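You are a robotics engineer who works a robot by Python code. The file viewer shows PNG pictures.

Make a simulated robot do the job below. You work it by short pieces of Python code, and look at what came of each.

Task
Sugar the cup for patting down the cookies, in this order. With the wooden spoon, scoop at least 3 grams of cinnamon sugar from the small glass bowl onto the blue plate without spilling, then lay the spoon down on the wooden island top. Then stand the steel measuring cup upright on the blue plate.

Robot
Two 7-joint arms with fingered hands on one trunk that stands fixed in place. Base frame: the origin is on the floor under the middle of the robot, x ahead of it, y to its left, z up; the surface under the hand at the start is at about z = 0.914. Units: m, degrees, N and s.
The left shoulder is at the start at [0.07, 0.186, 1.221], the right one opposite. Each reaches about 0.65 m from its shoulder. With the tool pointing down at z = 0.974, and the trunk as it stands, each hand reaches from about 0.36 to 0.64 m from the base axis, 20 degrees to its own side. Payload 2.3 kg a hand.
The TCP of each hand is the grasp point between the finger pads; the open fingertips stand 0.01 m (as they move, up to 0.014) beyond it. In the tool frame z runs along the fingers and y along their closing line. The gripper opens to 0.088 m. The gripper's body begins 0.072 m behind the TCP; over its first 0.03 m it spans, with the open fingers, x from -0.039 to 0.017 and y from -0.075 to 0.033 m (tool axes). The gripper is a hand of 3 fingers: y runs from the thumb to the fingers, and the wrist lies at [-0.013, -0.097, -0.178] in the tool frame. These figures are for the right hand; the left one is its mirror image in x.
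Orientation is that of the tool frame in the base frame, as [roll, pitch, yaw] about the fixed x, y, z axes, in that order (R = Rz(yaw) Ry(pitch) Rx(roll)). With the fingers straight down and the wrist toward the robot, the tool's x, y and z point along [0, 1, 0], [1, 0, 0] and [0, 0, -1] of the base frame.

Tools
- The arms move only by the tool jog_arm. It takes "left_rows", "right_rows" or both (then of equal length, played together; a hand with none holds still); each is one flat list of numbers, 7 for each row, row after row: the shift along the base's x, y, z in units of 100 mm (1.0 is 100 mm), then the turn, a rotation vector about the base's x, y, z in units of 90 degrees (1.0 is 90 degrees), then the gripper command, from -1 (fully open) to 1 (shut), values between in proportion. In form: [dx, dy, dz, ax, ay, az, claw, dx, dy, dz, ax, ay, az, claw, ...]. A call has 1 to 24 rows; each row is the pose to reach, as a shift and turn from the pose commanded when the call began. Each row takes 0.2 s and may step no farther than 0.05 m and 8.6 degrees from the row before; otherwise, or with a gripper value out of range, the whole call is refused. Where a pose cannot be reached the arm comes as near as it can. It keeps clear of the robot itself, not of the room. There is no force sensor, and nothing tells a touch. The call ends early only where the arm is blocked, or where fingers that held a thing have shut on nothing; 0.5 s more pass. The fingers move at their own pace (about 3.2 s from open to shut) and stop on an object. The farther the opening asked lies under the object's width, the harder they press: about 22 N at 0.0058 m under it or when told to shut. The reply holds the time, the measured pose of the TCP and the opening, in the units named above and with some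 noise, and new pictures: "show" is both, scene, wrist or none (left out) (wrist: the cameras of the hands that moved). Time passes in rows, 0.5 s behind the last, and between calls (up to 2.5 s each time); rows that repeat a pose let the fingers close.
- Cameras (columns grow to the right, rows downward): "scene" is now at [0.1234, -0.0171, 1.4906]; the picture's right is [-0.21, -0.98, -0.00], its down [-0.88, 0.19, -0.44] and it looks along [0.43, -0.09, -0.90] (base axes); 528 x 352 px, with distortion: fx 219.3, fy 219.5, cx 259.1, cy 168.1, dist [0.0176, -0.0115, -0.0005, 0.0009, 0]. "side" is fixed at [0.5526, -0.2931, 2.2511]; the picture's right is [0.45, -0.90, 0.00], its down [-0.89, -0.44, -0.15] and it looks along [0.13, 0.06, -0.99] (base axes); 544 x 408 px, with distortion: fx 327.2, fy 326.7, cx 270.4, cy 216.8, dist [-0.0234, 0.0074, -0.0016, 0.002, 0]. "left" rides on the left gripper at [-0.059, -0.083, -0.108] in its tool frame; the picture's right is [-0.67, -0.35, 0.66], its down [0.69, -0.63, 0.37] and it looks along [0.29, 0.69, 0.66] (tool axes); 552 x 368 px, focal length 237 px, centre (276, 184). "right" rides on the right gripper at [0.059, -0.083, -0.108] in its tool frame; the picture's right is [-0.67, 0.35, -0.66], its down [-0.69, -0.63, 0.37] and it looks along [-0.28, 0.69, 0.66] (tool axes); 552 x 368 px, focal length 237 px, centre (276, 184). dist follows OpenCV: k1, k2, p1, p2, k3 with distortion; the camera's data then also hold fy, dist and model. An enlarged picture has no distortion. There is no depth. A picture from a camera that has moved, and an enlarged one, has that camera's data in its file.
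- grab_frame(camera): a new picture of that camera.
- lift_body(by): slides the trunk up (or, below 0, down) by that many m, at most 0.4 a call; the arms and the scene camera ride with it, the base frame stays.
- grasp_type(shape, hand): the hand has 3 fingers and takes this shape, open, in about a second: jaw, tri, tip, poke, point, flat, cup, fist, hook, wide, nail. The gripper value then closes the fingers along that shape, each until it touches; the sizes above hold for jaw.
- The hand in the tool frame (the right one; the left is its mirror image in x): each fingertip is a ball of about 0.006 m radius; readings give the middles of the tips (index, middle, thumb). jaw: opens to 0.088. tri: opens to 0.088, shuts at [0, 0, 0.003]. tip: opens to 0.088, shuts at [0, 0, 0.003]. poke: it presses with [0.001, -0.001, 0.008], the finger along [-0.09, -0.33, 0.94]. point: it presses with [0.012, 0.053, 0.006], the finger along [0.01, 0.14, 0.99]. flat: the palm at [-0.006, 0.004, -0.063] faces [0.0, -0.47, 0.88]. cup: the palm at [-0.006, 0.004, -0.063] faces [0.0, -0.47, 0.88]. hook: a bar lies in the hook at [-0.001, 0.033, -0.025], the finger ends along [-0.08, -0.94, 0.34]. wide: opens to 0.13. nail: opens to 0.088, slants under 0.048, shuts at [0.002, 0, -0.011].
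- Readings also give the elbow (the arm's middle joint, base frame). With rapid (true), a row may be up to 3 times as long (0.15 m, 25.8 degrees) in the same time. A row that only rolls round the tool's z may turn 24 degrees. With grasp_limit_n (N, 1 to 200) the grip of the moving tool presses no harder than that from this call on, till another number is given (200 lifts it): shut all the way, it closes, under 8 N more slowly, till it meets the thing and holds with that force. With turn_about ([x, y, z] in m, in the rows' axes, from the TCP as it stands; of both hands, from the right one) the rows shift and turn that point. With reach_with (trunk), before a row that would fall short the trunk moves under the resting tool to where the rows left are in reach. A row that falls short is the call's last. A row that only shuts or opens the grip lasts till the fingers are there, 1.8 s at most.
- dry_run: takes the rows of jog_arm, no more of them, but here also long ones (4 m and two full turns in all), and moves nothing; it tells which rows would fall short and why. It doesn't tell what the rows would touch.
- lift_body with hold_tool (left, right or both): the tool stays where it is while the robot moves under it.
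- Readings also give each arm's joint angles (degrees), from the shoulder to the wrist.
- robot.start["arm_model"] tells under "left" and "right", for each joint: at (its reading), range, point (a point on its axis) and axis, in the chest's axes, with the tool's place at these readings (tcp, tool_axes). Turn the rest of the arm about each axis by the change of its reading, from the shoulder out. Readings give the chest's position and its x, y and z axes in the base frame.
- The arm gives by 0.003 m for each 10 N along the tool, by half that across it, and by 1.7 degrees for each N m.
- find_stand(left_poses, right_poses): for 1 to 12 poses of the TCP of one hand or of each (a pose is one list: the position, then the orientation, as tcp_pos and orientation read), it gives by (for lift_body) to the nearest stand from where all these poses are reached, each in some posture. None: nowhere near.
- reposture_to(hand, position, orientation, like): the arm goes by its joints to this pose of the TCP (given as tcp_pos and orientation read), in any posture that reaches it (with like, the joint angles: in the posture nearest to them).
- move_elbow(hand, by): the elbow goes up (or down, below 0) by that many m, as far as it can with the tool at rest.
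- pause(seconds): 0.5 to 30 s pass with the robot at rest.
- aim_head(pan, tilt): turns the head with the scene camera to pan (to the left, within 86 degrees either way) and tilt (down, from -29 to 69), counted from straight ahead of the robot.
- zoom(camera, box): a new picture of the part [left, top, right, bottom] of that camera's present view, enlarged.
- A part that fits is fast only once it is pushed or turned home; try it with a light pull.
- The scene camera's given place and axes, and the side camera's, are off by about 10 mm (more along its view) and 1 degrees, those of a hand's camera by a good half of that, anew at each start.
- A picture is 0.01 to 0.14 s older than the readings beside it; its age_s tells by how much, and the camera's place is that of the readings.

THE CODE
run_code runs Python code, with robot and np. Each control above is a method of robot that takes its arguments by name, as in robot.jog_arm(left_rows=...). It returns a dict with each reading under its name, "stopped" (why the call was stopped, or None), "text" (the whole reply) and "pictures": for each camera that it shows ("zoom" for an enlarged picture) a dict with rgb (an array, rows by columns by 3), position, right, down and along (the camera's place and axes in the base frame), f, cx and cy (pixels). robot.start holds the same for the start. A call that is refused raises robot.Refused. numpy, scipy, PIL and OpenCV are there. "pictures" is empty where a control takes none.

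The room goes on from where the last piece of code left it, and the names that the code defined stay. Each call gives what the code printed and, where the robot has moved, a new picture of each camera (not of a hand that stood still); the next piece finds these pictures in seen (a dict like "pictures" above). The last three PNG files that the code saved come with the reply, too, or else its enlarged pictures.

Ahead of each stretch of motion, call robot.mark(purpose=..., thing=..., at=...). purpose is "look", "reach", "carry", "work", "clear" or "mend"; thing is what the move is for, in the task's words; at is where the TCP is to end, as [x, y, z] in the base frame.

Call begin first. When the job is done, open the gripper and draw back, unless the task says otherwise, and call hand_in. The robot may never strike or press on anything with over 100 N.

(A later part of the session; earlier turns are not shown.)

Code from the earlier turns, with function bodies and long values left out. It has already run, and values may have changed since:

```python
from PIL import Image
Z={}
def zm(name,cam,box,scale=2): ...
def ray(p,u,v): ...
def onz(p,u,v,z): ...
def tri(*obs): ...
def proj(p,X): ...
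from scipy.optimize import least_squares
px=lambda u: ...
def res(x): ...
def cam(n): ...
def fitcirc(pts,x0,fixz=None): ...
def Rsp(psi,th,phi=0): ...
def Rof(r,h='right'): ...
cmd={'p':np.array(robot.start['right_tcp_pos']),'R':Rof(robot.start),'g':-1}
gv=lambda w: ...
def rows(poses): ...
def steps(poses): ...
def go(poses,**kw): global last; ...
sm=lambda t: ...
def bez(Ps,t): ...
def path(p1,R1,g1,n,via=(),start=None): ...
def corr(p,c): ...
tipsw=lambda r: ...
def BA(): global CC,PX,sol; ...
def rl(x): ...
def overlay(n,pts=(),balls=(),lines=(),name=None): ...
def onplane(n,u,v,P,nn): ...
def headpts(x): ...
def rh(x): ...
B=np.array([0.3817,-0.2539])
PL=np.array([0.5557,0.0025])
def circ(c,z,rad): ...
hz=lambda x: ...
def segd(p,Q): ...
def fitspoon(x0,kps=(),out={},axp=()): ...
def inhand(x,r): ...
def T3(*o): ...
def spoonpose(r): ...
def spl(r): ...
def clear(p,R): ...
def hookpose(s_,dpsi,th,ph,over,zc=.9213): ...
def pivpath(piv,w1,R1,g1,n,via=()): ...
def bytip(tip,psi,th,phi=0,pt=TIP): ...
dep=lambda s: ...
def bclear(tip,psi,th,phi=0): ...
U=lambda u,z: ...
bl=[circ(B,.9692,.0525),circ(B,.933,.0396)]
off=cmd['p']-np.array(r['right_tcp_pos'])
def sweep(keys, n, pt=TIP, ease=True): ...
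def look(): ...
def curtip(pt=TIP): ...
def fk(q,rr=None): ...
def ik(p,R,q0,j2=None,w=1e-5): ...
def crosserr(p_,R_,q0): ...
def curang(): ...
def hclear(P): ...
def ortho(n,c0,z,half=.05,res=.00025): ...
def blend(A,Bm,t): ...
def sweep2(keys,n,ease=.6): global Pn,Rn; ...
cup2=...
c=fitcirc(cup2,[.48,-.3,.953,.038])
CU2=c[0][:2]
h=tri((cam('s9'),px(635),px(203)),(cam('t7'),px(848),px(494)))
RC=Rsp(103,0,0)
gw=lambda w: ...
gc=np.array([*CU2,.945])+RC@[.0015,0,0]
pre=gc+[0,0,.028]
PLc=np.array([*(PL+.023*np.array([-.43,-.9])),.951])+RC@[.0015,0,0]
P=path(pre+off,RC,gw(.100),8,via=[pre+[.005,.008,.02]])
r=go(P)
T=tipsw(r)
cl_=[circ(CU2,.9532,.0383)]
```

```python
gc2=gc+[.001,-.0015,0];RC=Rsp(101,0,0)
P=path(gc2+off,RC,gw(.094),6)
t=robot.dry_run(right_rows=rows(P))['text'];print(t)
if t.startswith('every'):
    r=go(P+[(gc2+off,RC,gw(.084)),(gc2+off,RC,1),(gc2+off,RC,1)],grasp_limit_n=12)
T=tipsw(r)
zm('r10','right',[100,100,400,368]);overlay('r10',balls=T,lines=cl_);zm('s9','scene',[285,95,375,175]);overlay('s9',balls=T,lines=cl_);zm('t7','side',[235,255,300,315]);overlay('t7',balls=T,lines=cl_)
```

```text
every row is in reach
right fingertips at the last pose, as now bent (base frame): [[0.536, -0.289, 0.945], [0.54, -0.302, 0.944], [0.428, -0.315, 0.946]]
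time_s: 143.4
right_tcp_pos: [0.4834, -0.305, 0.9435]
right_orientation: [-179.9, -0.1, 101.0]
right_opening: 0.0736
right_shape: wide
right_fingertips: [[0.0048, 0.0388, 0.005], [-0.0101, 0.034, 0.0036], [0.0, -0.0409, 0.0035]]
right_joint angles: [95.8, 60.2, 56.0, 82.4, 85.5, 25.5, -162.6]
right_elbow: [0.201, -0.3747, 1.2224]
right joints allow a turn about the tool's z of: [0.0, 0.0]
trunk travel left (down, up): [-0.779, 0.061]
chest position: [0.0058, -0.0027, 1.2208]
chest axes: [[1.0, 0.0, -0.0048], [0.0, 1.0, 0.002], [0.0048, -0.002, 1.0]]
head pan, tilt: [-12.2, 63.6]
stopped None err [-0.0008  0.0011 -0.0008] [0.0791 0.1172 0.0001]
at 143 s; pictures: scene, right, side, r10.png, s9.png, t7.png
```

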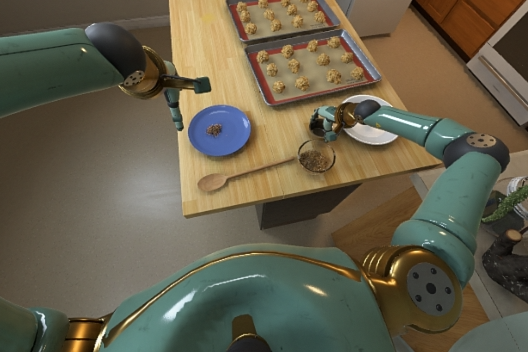

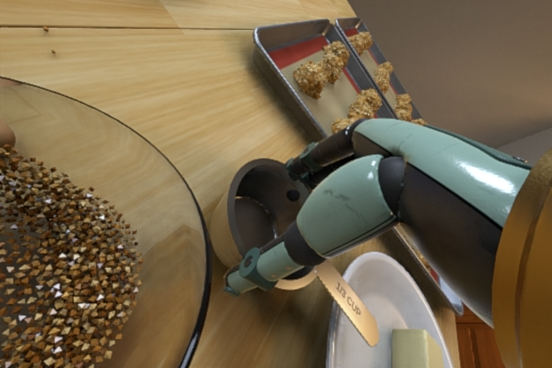

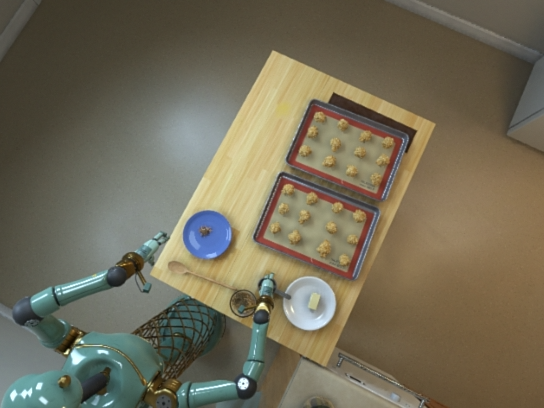

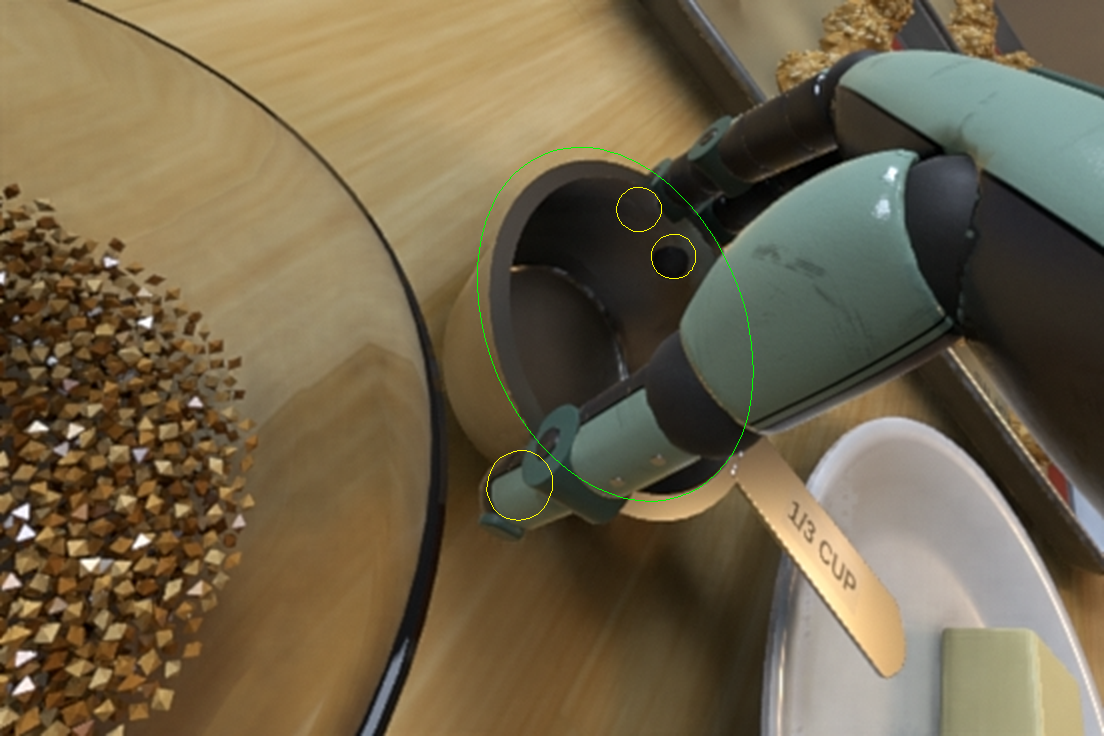

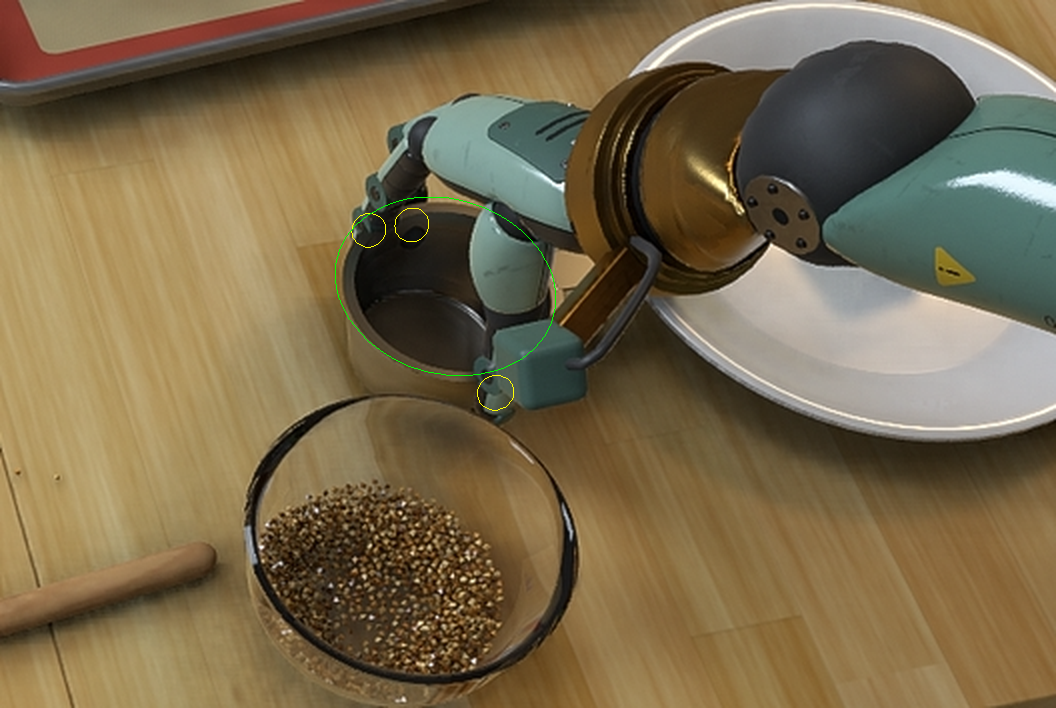

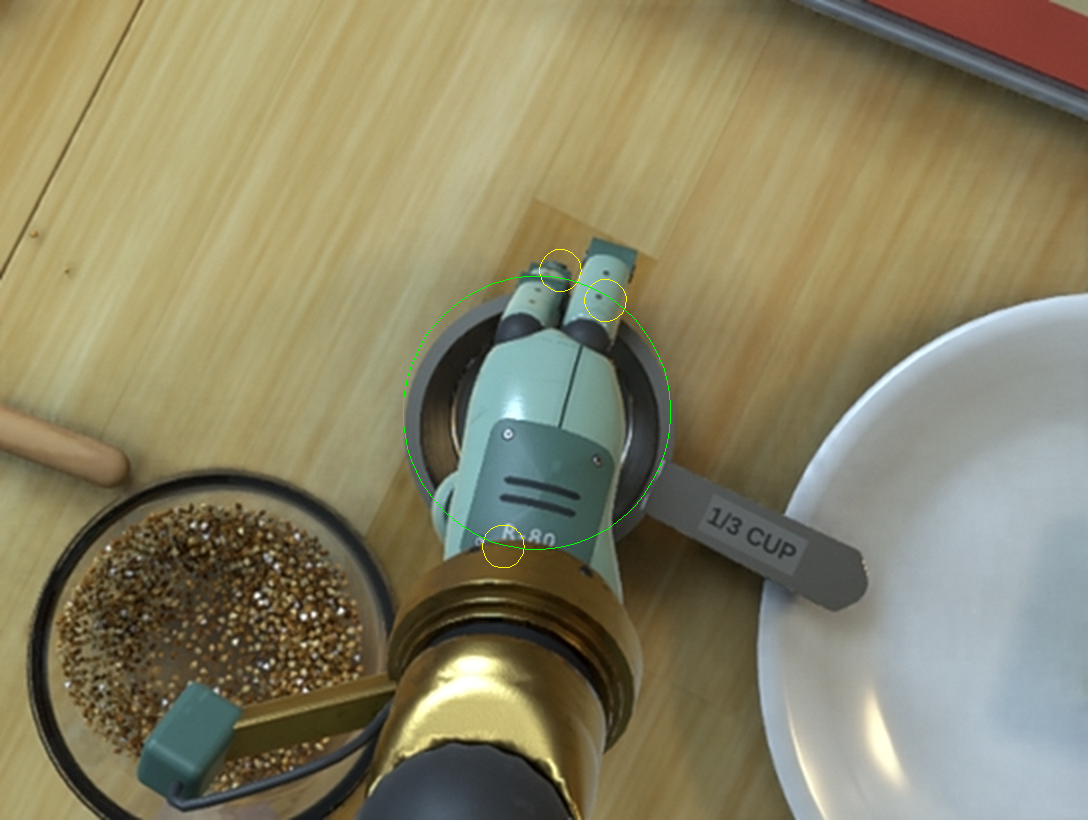

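```python
cup3={'s9':[(338,280),(360,227),(440,202),(380,351),(450,380),(350,320)],'t7':[(406,425),(430,349),(480,304),(418,481),(673,420),(650,349),(630,524)]}
c=fitcirc(cup3,[.48,-.3,.953,.038]);print(c)
cin=cmd['R'].T@(np.array([*c[0][:2],.9532])-(cmd['p']-off));print(cin);zg=cmd['p'][2]
Zg=Z['r10']
robot.mark(purpose='carry',thing='steel measuring cup',at=PLc.tolist())
r=go(path(cmd['p']+[.012,.008,.05],RC,1,7,via=[cmd['p']+[0,0,.03]]),grasp_limit_n=8)
def cupl(r):
    R=Rof(r);p=np.array(r['right_tcp_pos']);return [p+(circ([0,0],0,.0383)+cin)@R.T,p+(circ([0,0],.0392,.031)+cin)@R.T]
zm('r10','right',[100,100,400,368]);overlay('r10',lines=cupl(r));zm('s9','scene',[285,80,375,160]);overlay('s9',lines=cupl(r))
Image.fromarray(((Zg['rgb'].astype(int)+Z['r10']['rgb'])//2).astype('uint8')).resize((1104,736)).save('d.png')
```

```text
(array([ 0.4802, -0.3062,  0.9524,  0.0384]), np.float64(0.001223969542837211), np.float64(0.0006940918055310587))
[-0.0011 -0.003  -0.0082]
time_s: 145.1
right_tcp_pos: [0.4938, -0.296, 0.9949]
right_orientation: [-179.9, -0.1, 101.0]
right_opening: 0.0725
right_shape: wide
right_fingertips: [[0.0048, 0.0388, 0.005], [-0.0086, 0.0337, 0.004], [0.0006, -0.0416, 0.0029]]
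right_joint angles: [103.7, 60.0, 58.0, 84.1, 89.2, 34.6, -164.1]
right_elbow: [0.2002, -0.3747, 1.2368]
right joints allow a turn about the tool's z of: [0.0, 0.0]
trunk travel left (down, up): [-0.779, 0.061]
chest position: [0.0061, -0.0027, 1.2208]
chest axes: [[1.0, 0.0, -0.005], [0.0, 1.0, 0.0021], [0.005, -0.0021, 1.0]]
head pan, tilt: [-12.2, 63.6]
stopped None err [-0.0024  0.0021  0.0006] [0.0791 0.1172 0.0001]
at 145 s; pictures: scene, right, side, r10.png, s9.png, d.png
```

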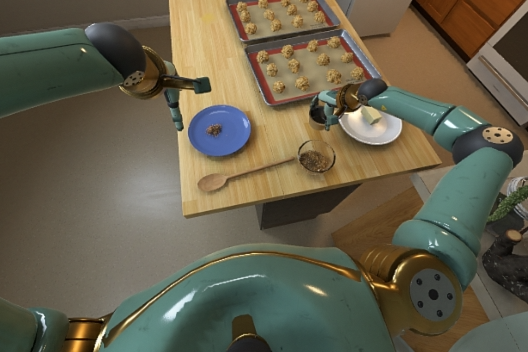

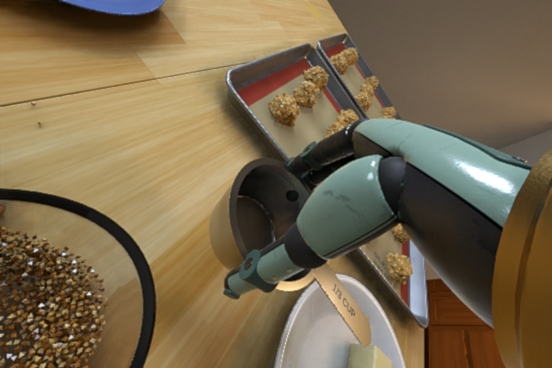

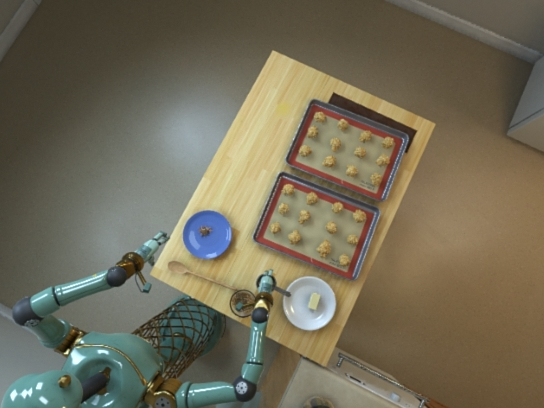

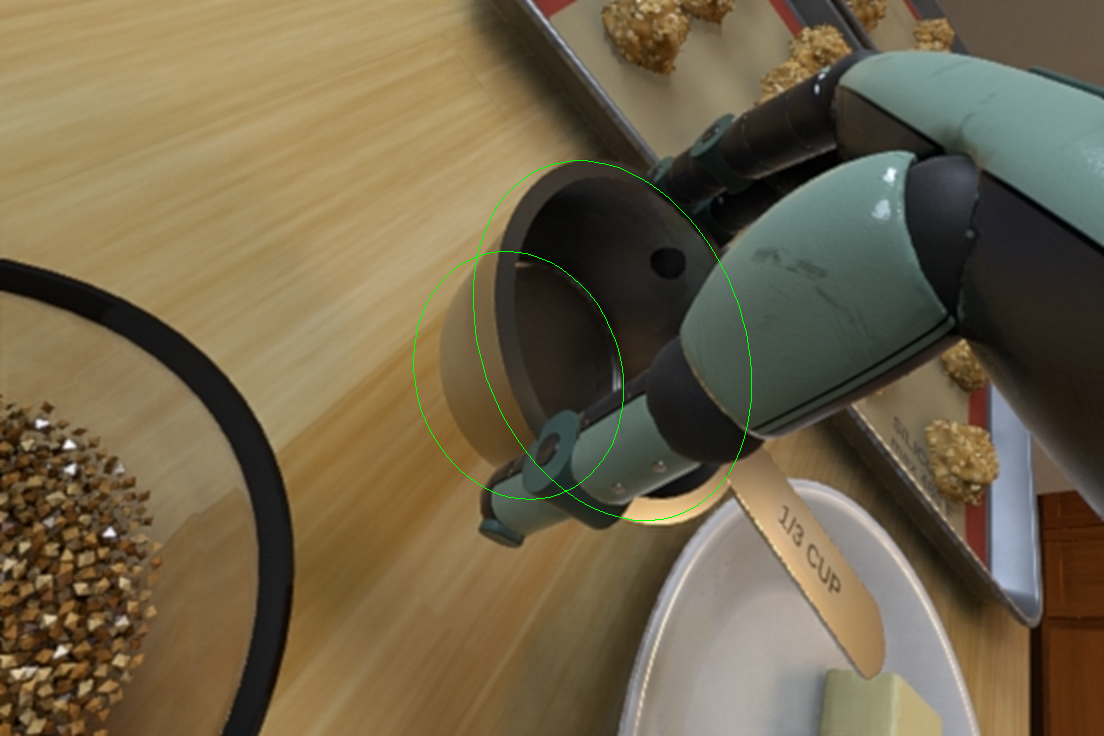

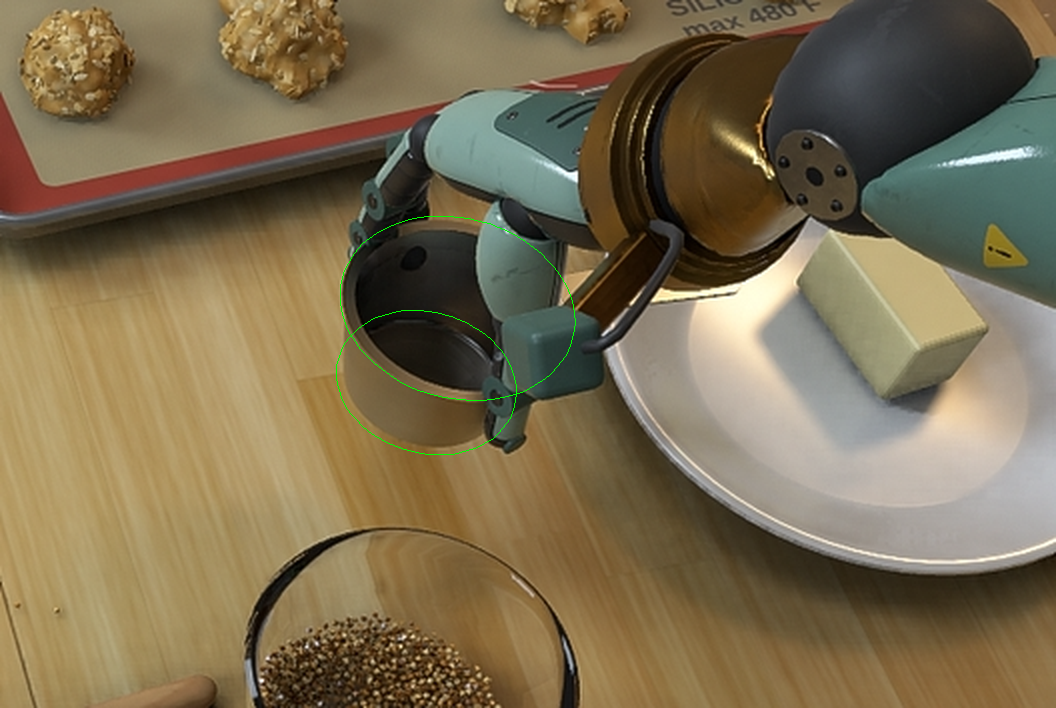

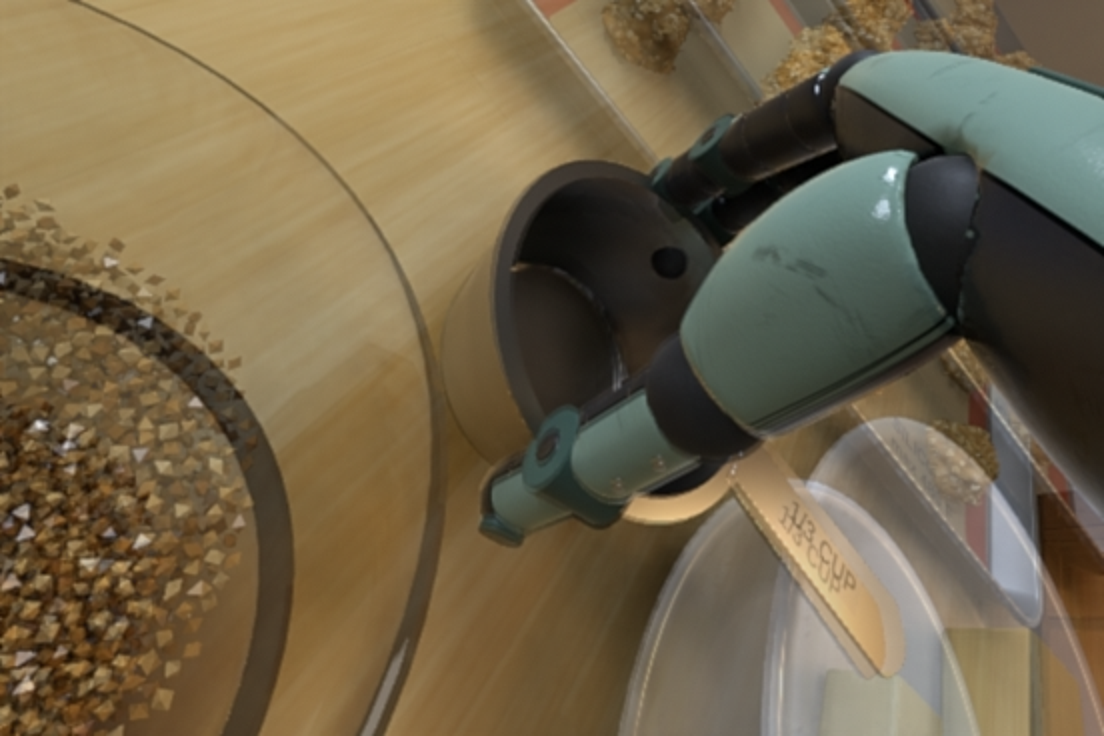

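```python
RP=Rsp(96,2.5,0)
ct=np.array([*(PL+.021*np.array([-.43,-.9])),.9532+.0062])
pf=ct-RP@cin+off
P=path(pf+[0,0,.016],RP,1,18,via=[cmd['p']+[.015,.07,.02],pf+[0,-.02,.075]]);print(steps(P))
print([np.round(p_[1:],3).tolist() for p_,_,_ in P])
t=robot.dry_run(right_rows=rows(P+[(pf,RP,1)]))['text'];print(t)
robot.mark(purpose='carry',thing='steel measuring cup',at=(pf-off).tolist())
if t.startswith('every'):
    r=go(P)
    zm('r10','right',[100,100,400,368]);overlay('r10',lines=cupl(r));zm('s9','scene',[185,95,285,165]);overlay('s9',lines=cupl(r)+[circ(PL,.92,.054)]);zm('l7','left',[320,115,470,245]);overlay('l7',lines=cupl(r)+[circ(PL,.92,.054)])
```

```text
(np.float64(0.030348697526852805), np.float64(0.46390097988907364))
[[-0.296, 0.995], [-0.29, 0.996], [-0.281, 0.999], [-0.266, 1.001], [-0.247, 1.004], [-0.224, 1.007], [-0.198, 1.009], [-0.168, 1.01], [-0.139, 1.01], [-0.11, 1.008], [-0.084, 1.005], [-0.062, 0.999], [-0.045, 0.993], [-0.032, 0.986], [-0.024, 0.978], [-0.02, 0.972], [-0.017, 0.968], [-0.017, 0.966]]
every row is in reach
right fingertips at the last pose, as now bent (base frame): [[0.588, -0.006, 0.945], [0.584, -0.021, 0.947], [0.508, -0.019, 0.948]]
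time_s: 149.7
right_tcp_pos: [0.5494, -0.0152, 0.9677]
right_orientation: [179.8, 2.3, 96.1]
right_opening: 0.0724
right_shape: wide
right_fingertips: [[0.0048, 0.0388, 0.005], [-0.0086, 0.0337, 0.004], [0.0006, -0.0416, 0.0029]]
right_joint angles: [91.8, 0.3, 61.3, 53.0, 73.0, 46.6, -117.9]
right_elbow: [0.2984, -0.1677, 1.2178]
right joints allow a turn about the tool's z of: [30.0, -20.0]
trunk travel left (down, up): [-0.779, 0.061]
chest position: [0.0079, -0.0001, 1.2217]
chest axes: [[1.0, 0.0, -0.0057], [0.0, 1.0, -0.0003], [0.0057, 0.0003, 1.0]]
head pan, tilt: [-12.2, 63.6]
stopped None err [-0.0014  0.0017  0.0012] [ 0.2199 -0.1776  0.1084]
at 150 s; pictures: scene, right, side, r10.png, s9.png, l7.png
```

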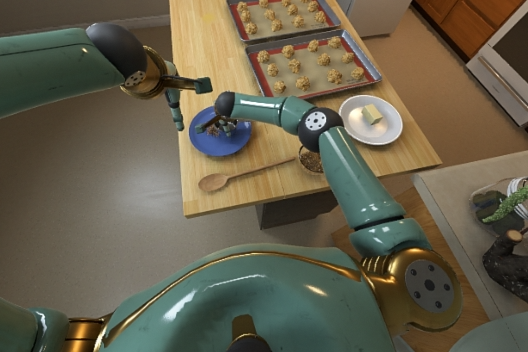

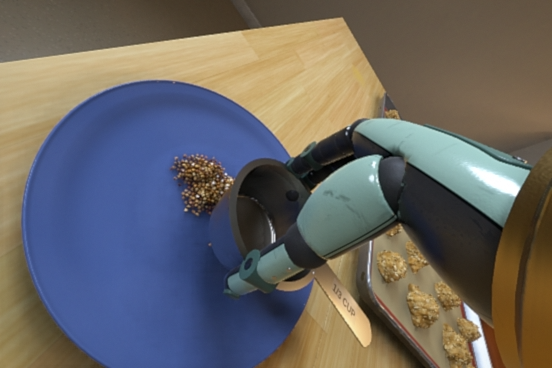

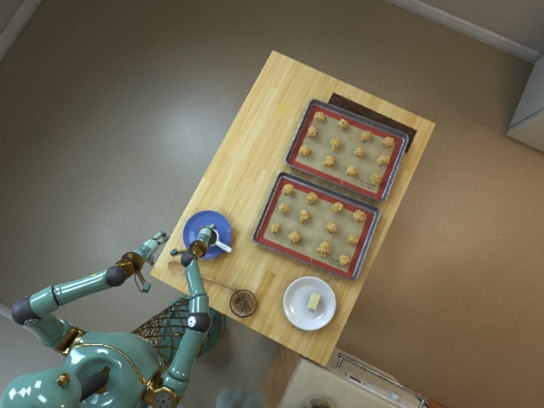

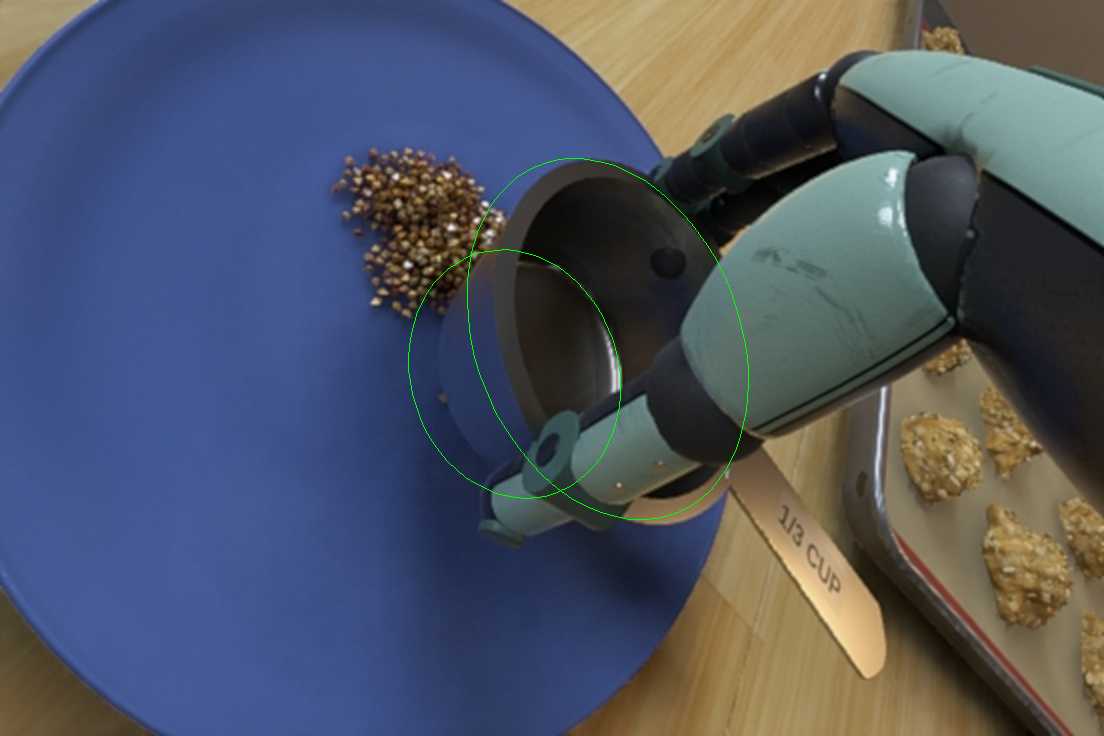

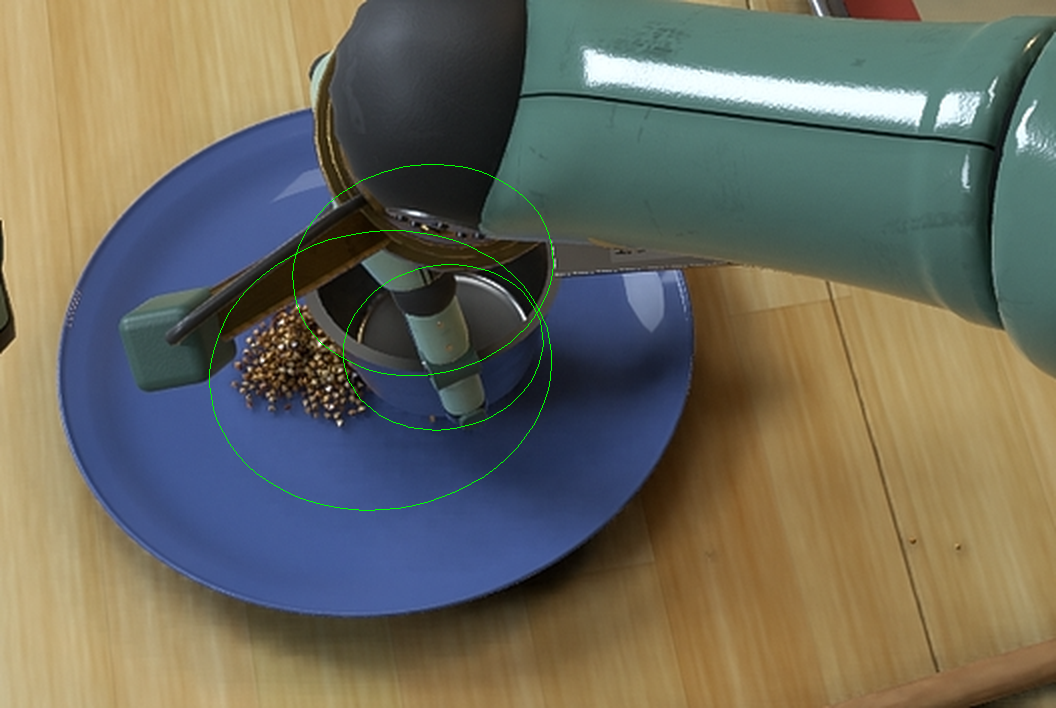

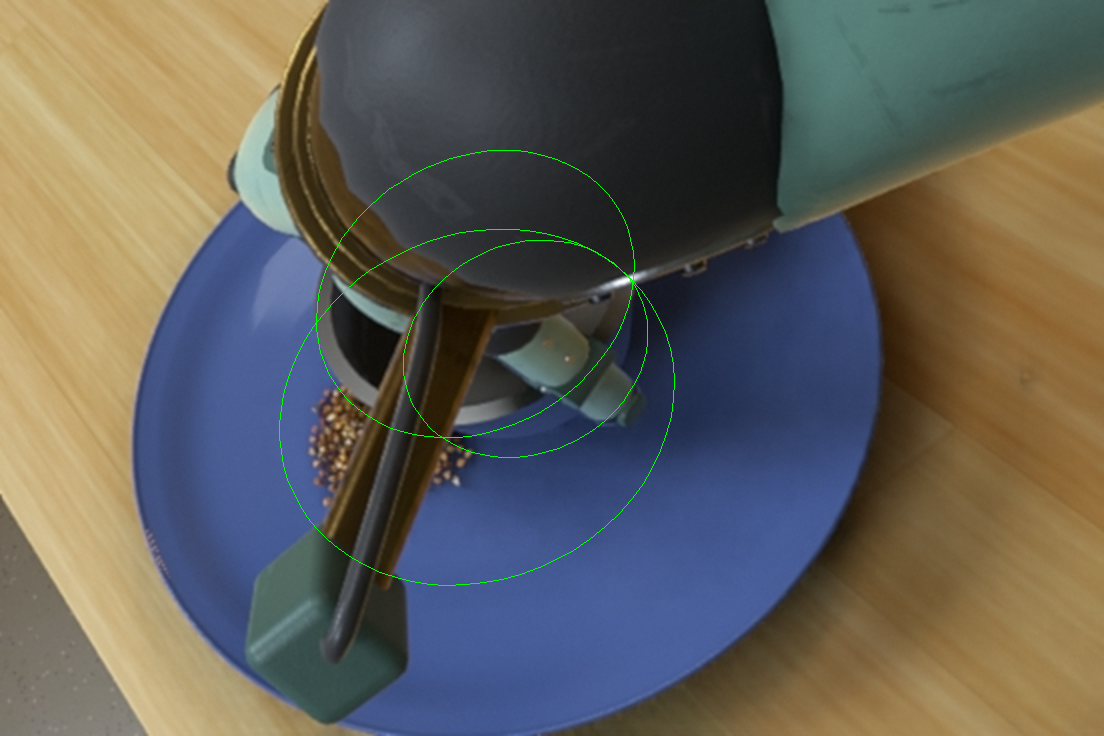

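```python
pf2=pf+[-.001,.001,-.0008];Zg=Z['r10']
r=go(path(pf2,RP,1,8))
zm('r10','right',[100,100,400,368]);zm('s9','scene',[195,110,255,155])
Image.fromarray(((Zg['rgb'].astype(int)+Z['r10']['rgb'])//2).astype('uint8')).resize((1104,736)).save('d.png')
```

```text
time_s: 151.5
right_tcp_pos: [0.5493, -0.0145, 0.9515]
right_orientation: [179.8, 2.3, 96.1]
right_opening: 0.0723
right_shape: wide
right_fingertips: [[0.0048, 0.0388, 0.005], [-0.0087, 0.0337, 0.0028], [-0.0017, -0.0428, 0.0031]]
right_joint angles: [89.3, -0.9, 60.4, 50.5, 72.0, 44.9, -117.4]
right_elbow: [0.2975, -0.1595, 1.2068]
right joints allow a turn about the tool's z of: [30.0, -20.0]
trunk travel left (down, up): [-0.779, 0.061]
chest position: [0.0052, -0.0005, 1.2207]
chest axes: [[1.0, -0.0001, -0.0044], [0.0001, 1.0, -0.0002], [0.0044, 0.0002, 1.0]]
head pan, tilt: [-12.2, 63.6]
stopped None err [-0.0005  0.0014  0.0018] [ 0.2199 -0.1776  0.1084]
at 152 s; pictures: scene, right, side, r10.png, s9.png, d.png
```

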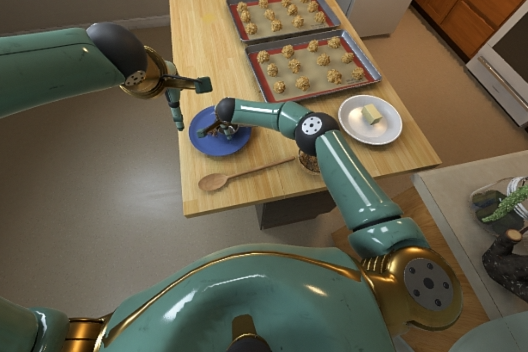

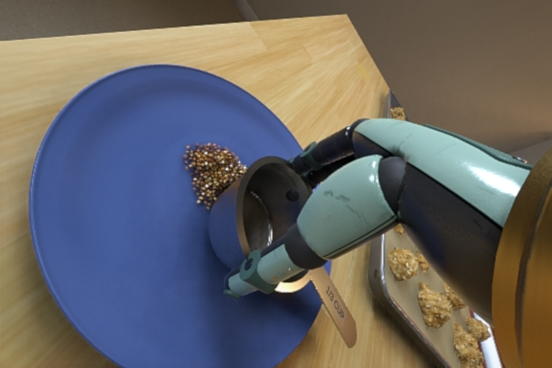

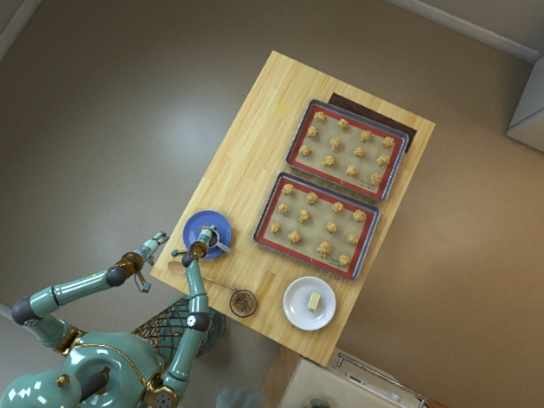

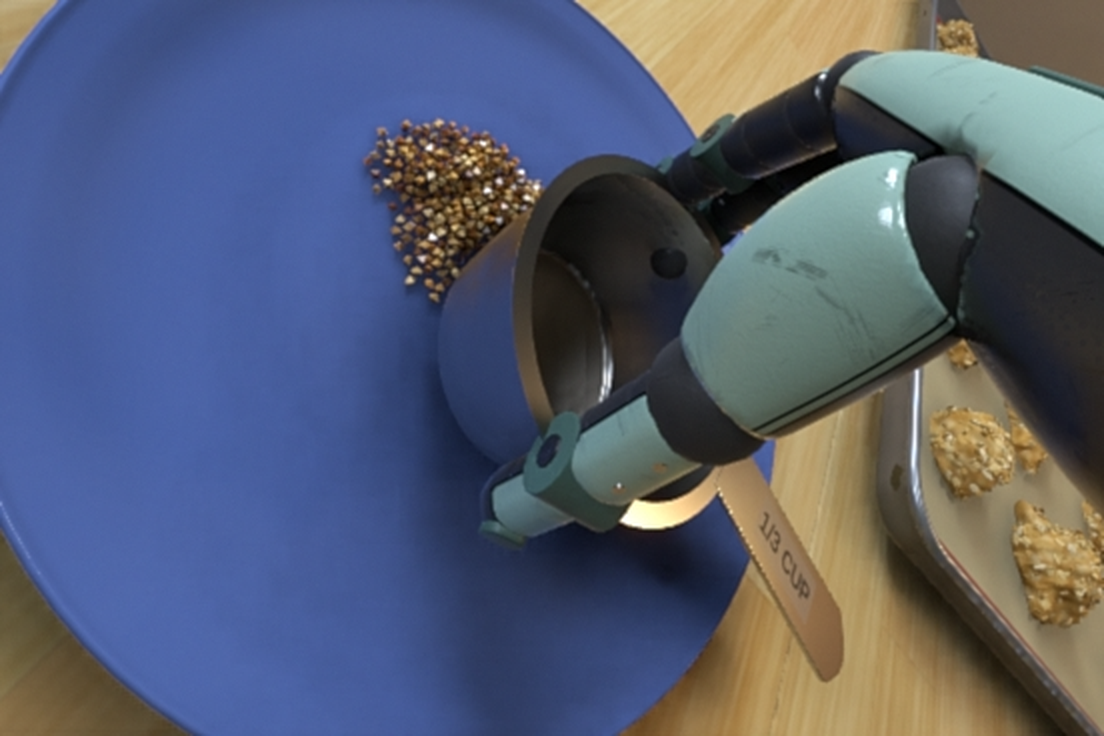

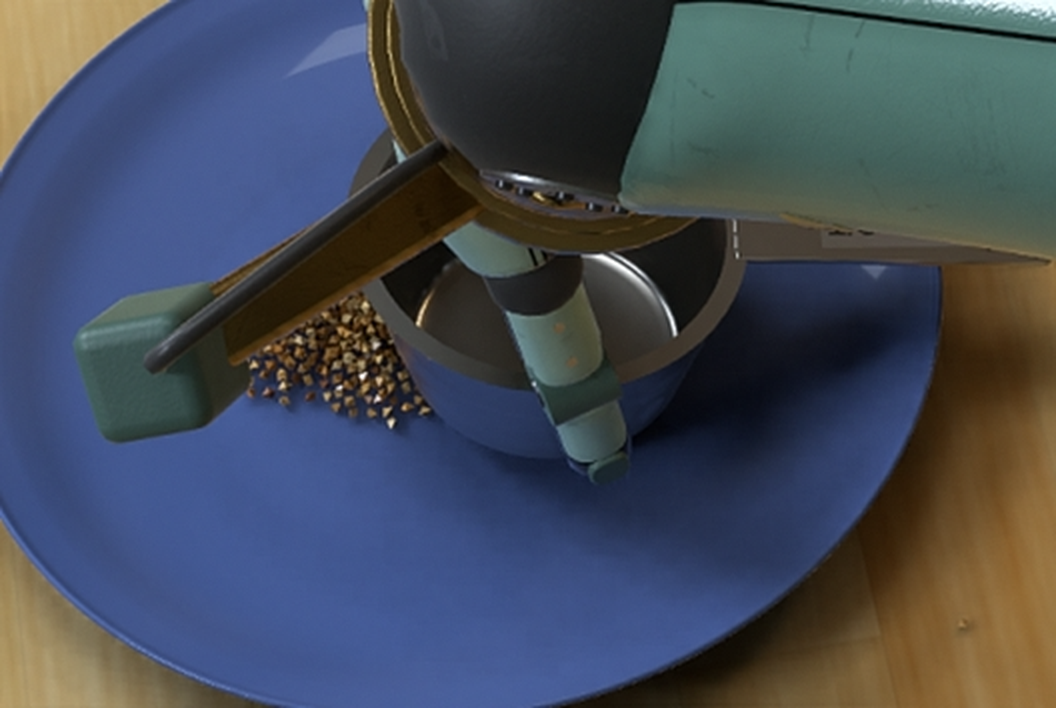

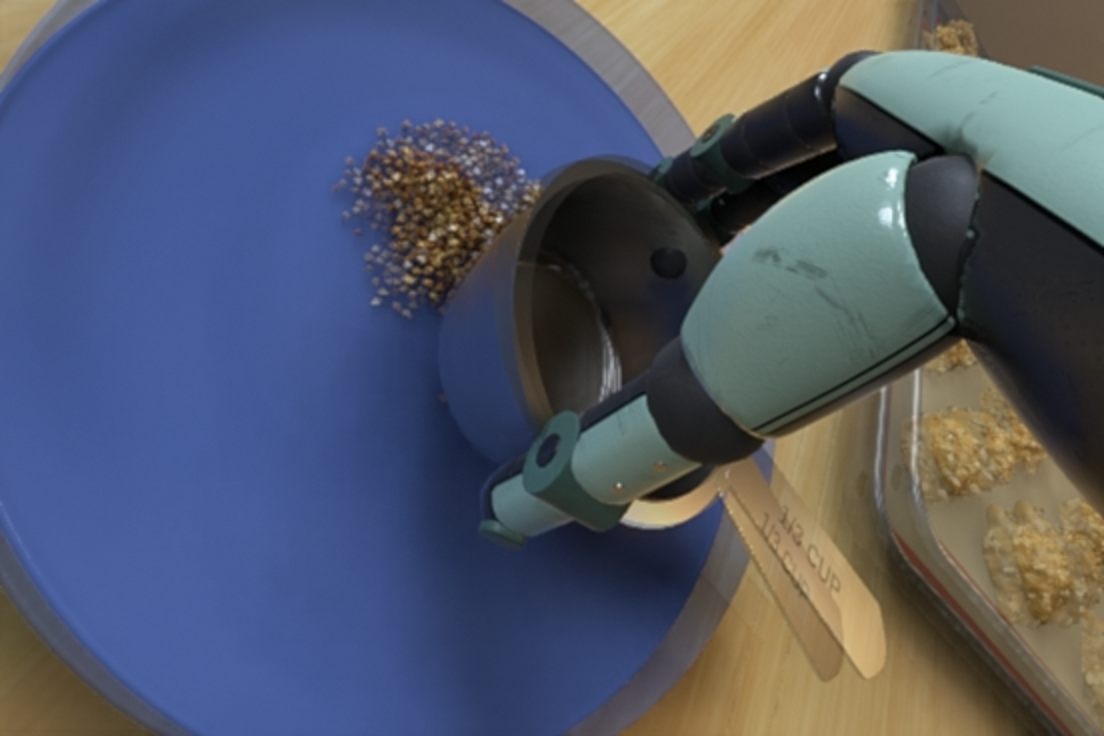

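```python
zm('t7','side',[190,215,245,262]);zm('r16','right',[200,140,370,360])
```

```text
at 155 s; pictures: t7.png, r16.png
```

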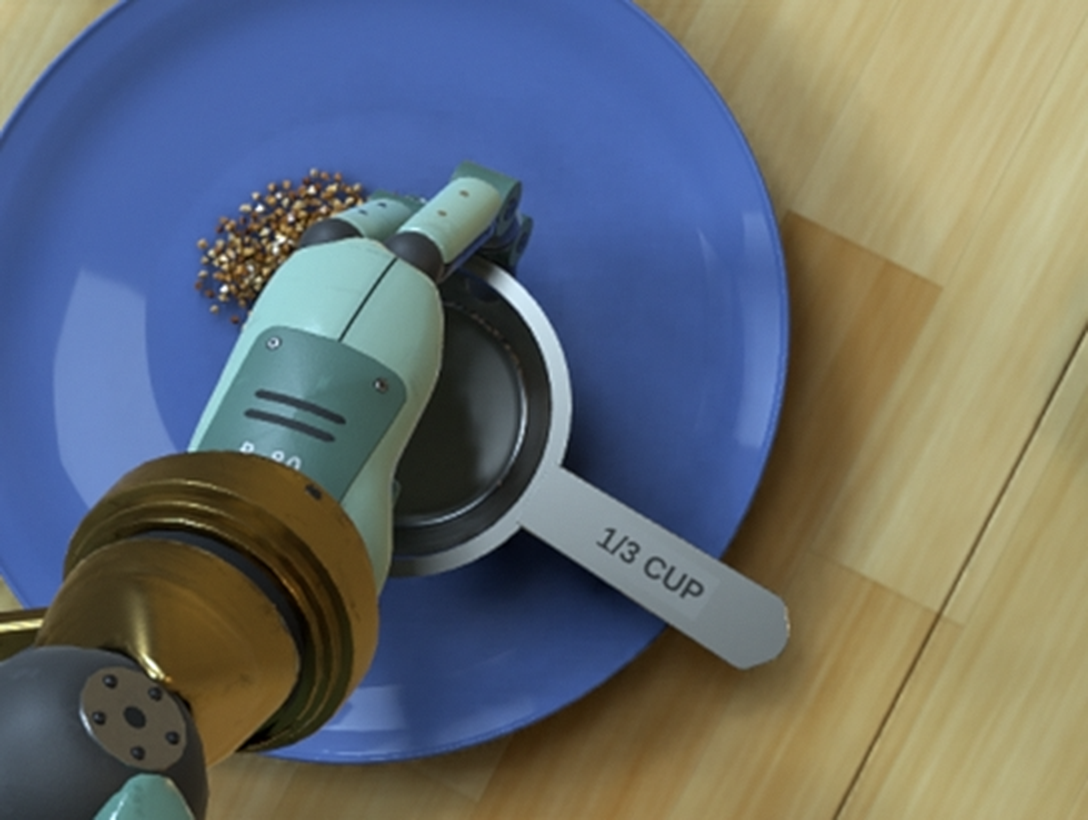

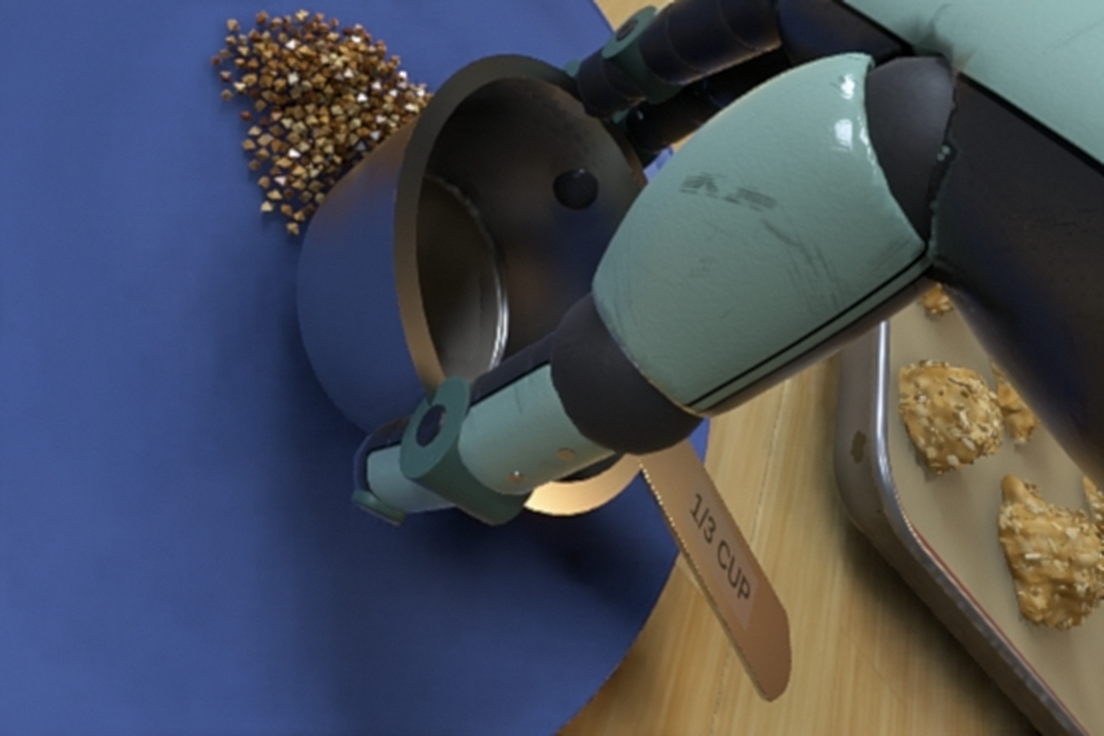

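```python
import inspect
print(cmd, off, PL)
zm('s10','scene',[185,95,285,165])
zm('t8','side',[190,215,245,262])
zm('l10','left',[320,115,470,245])
```

```text
{'p': array([ 0.5498, -0.0159,  0.9497]), 'R': array([[-0.1044,  0.9945,  0.0046],
       [ 0.9936,  0.1045, -0.0434],
       [-0.0436,  0.    , -0.999 ]]), 'g': 1.0} [ 0.0013 -0.0015 -0.0007] [0.5557 0.0025]
at 159 s; pictures: s10.png, t8.png, l10.png
```

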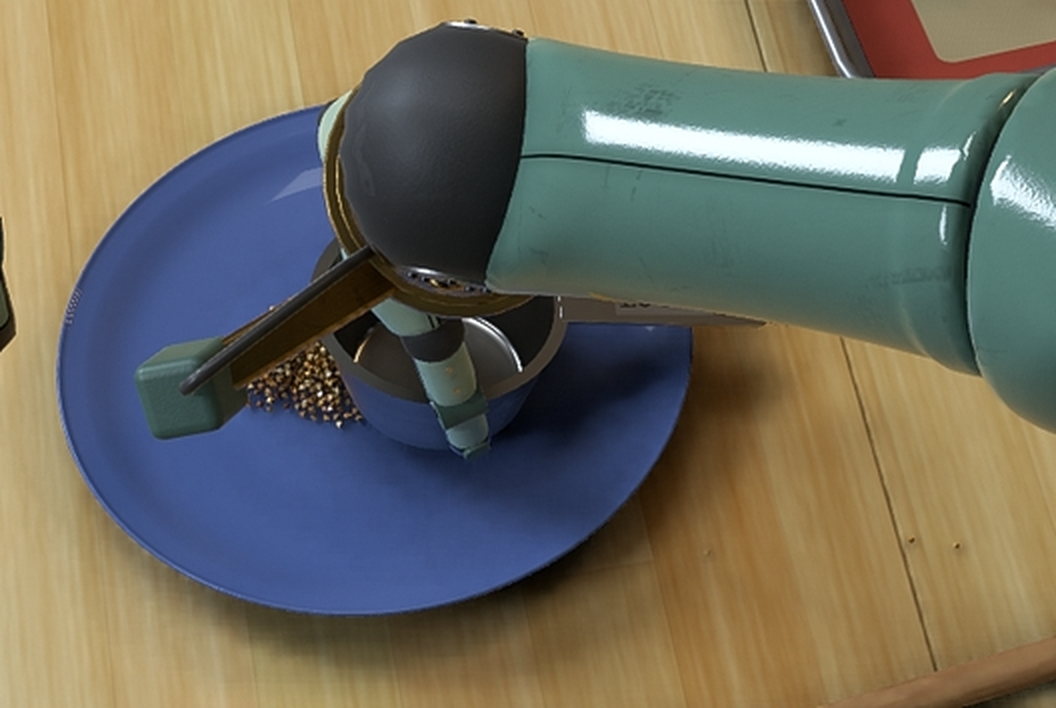

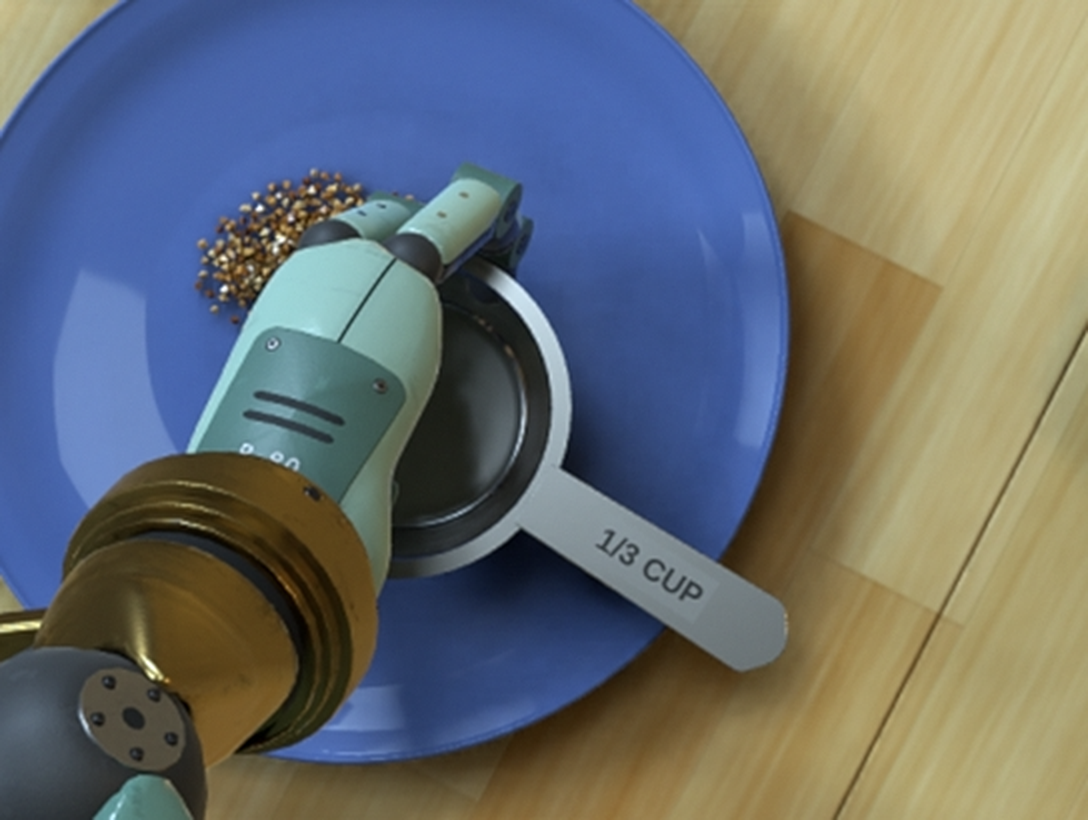

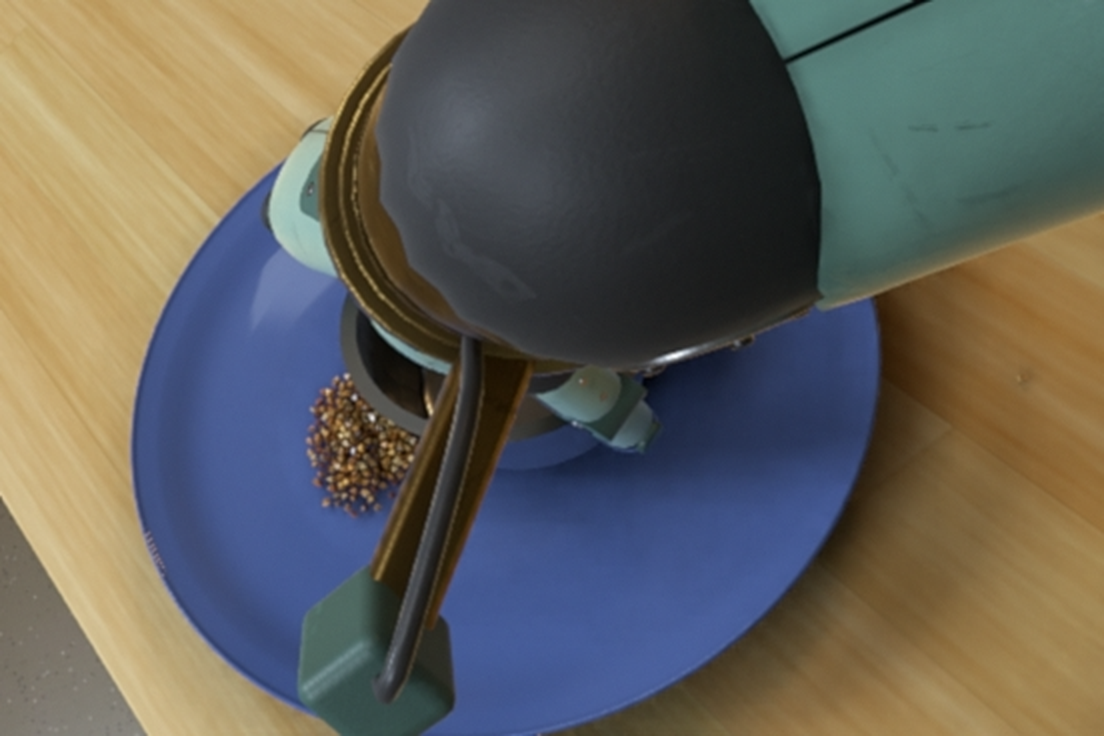

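```python
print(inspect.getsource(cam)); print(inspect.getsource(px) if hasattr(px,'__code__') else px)
g=robot.grab_frame(camera='right'); Image.fromarray(g['pictures']['right']['rgb']).resize((1104,736),Image.LANCZOS).save('rfull.png')
overlay('r16',name='r16o')
H,e=tri((cam('t7'),px(779),px(655)),(cam('r16'),px(781),px(695)));print('handle tip',H,e)
pts={'t7':[(500,266),(550,325),(571,410),(520,528),(470,563),(400,576)],'r16':[(505,54),(450,78),(412,135),(394,220),(400,320),(422,385),(560,515),(610,498)],'s9':[(350,200),(366,295),(410,348),(490,385),(680,360),(735,295)]}
def fit3(pts,x0,rad=.0383):
    def res(x):
        n=np.array([x[3],x[4],1]);n/=np.linalg.norm(n);out=[]
        for k,L in pts.items():
            for u,v in L:
                o,d=ray(cam(k),px(u),px(v));P=o+d*((x[:3]-o)@n)/(d@n);out.append(np.linalg.norm(P-x[:3])-rad)
        return np.array(out)
    s=least_squares(res,x0);return s.x,np.degrees(np.arctan(s.x[3:])),s.fun.std()
print(fit3(pts,[.549,-.018,.96,0,0]))
```

```text
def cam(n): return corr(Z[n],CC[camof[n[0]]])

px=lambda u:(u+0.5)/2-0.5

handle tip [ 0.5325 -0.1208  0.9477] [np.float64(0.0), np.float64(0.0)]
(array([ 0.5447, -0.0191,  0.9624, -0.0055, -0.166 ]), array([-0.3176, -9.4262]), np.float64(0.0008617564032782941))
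at 161 s; pictures: rfull.png, r16o.png
```

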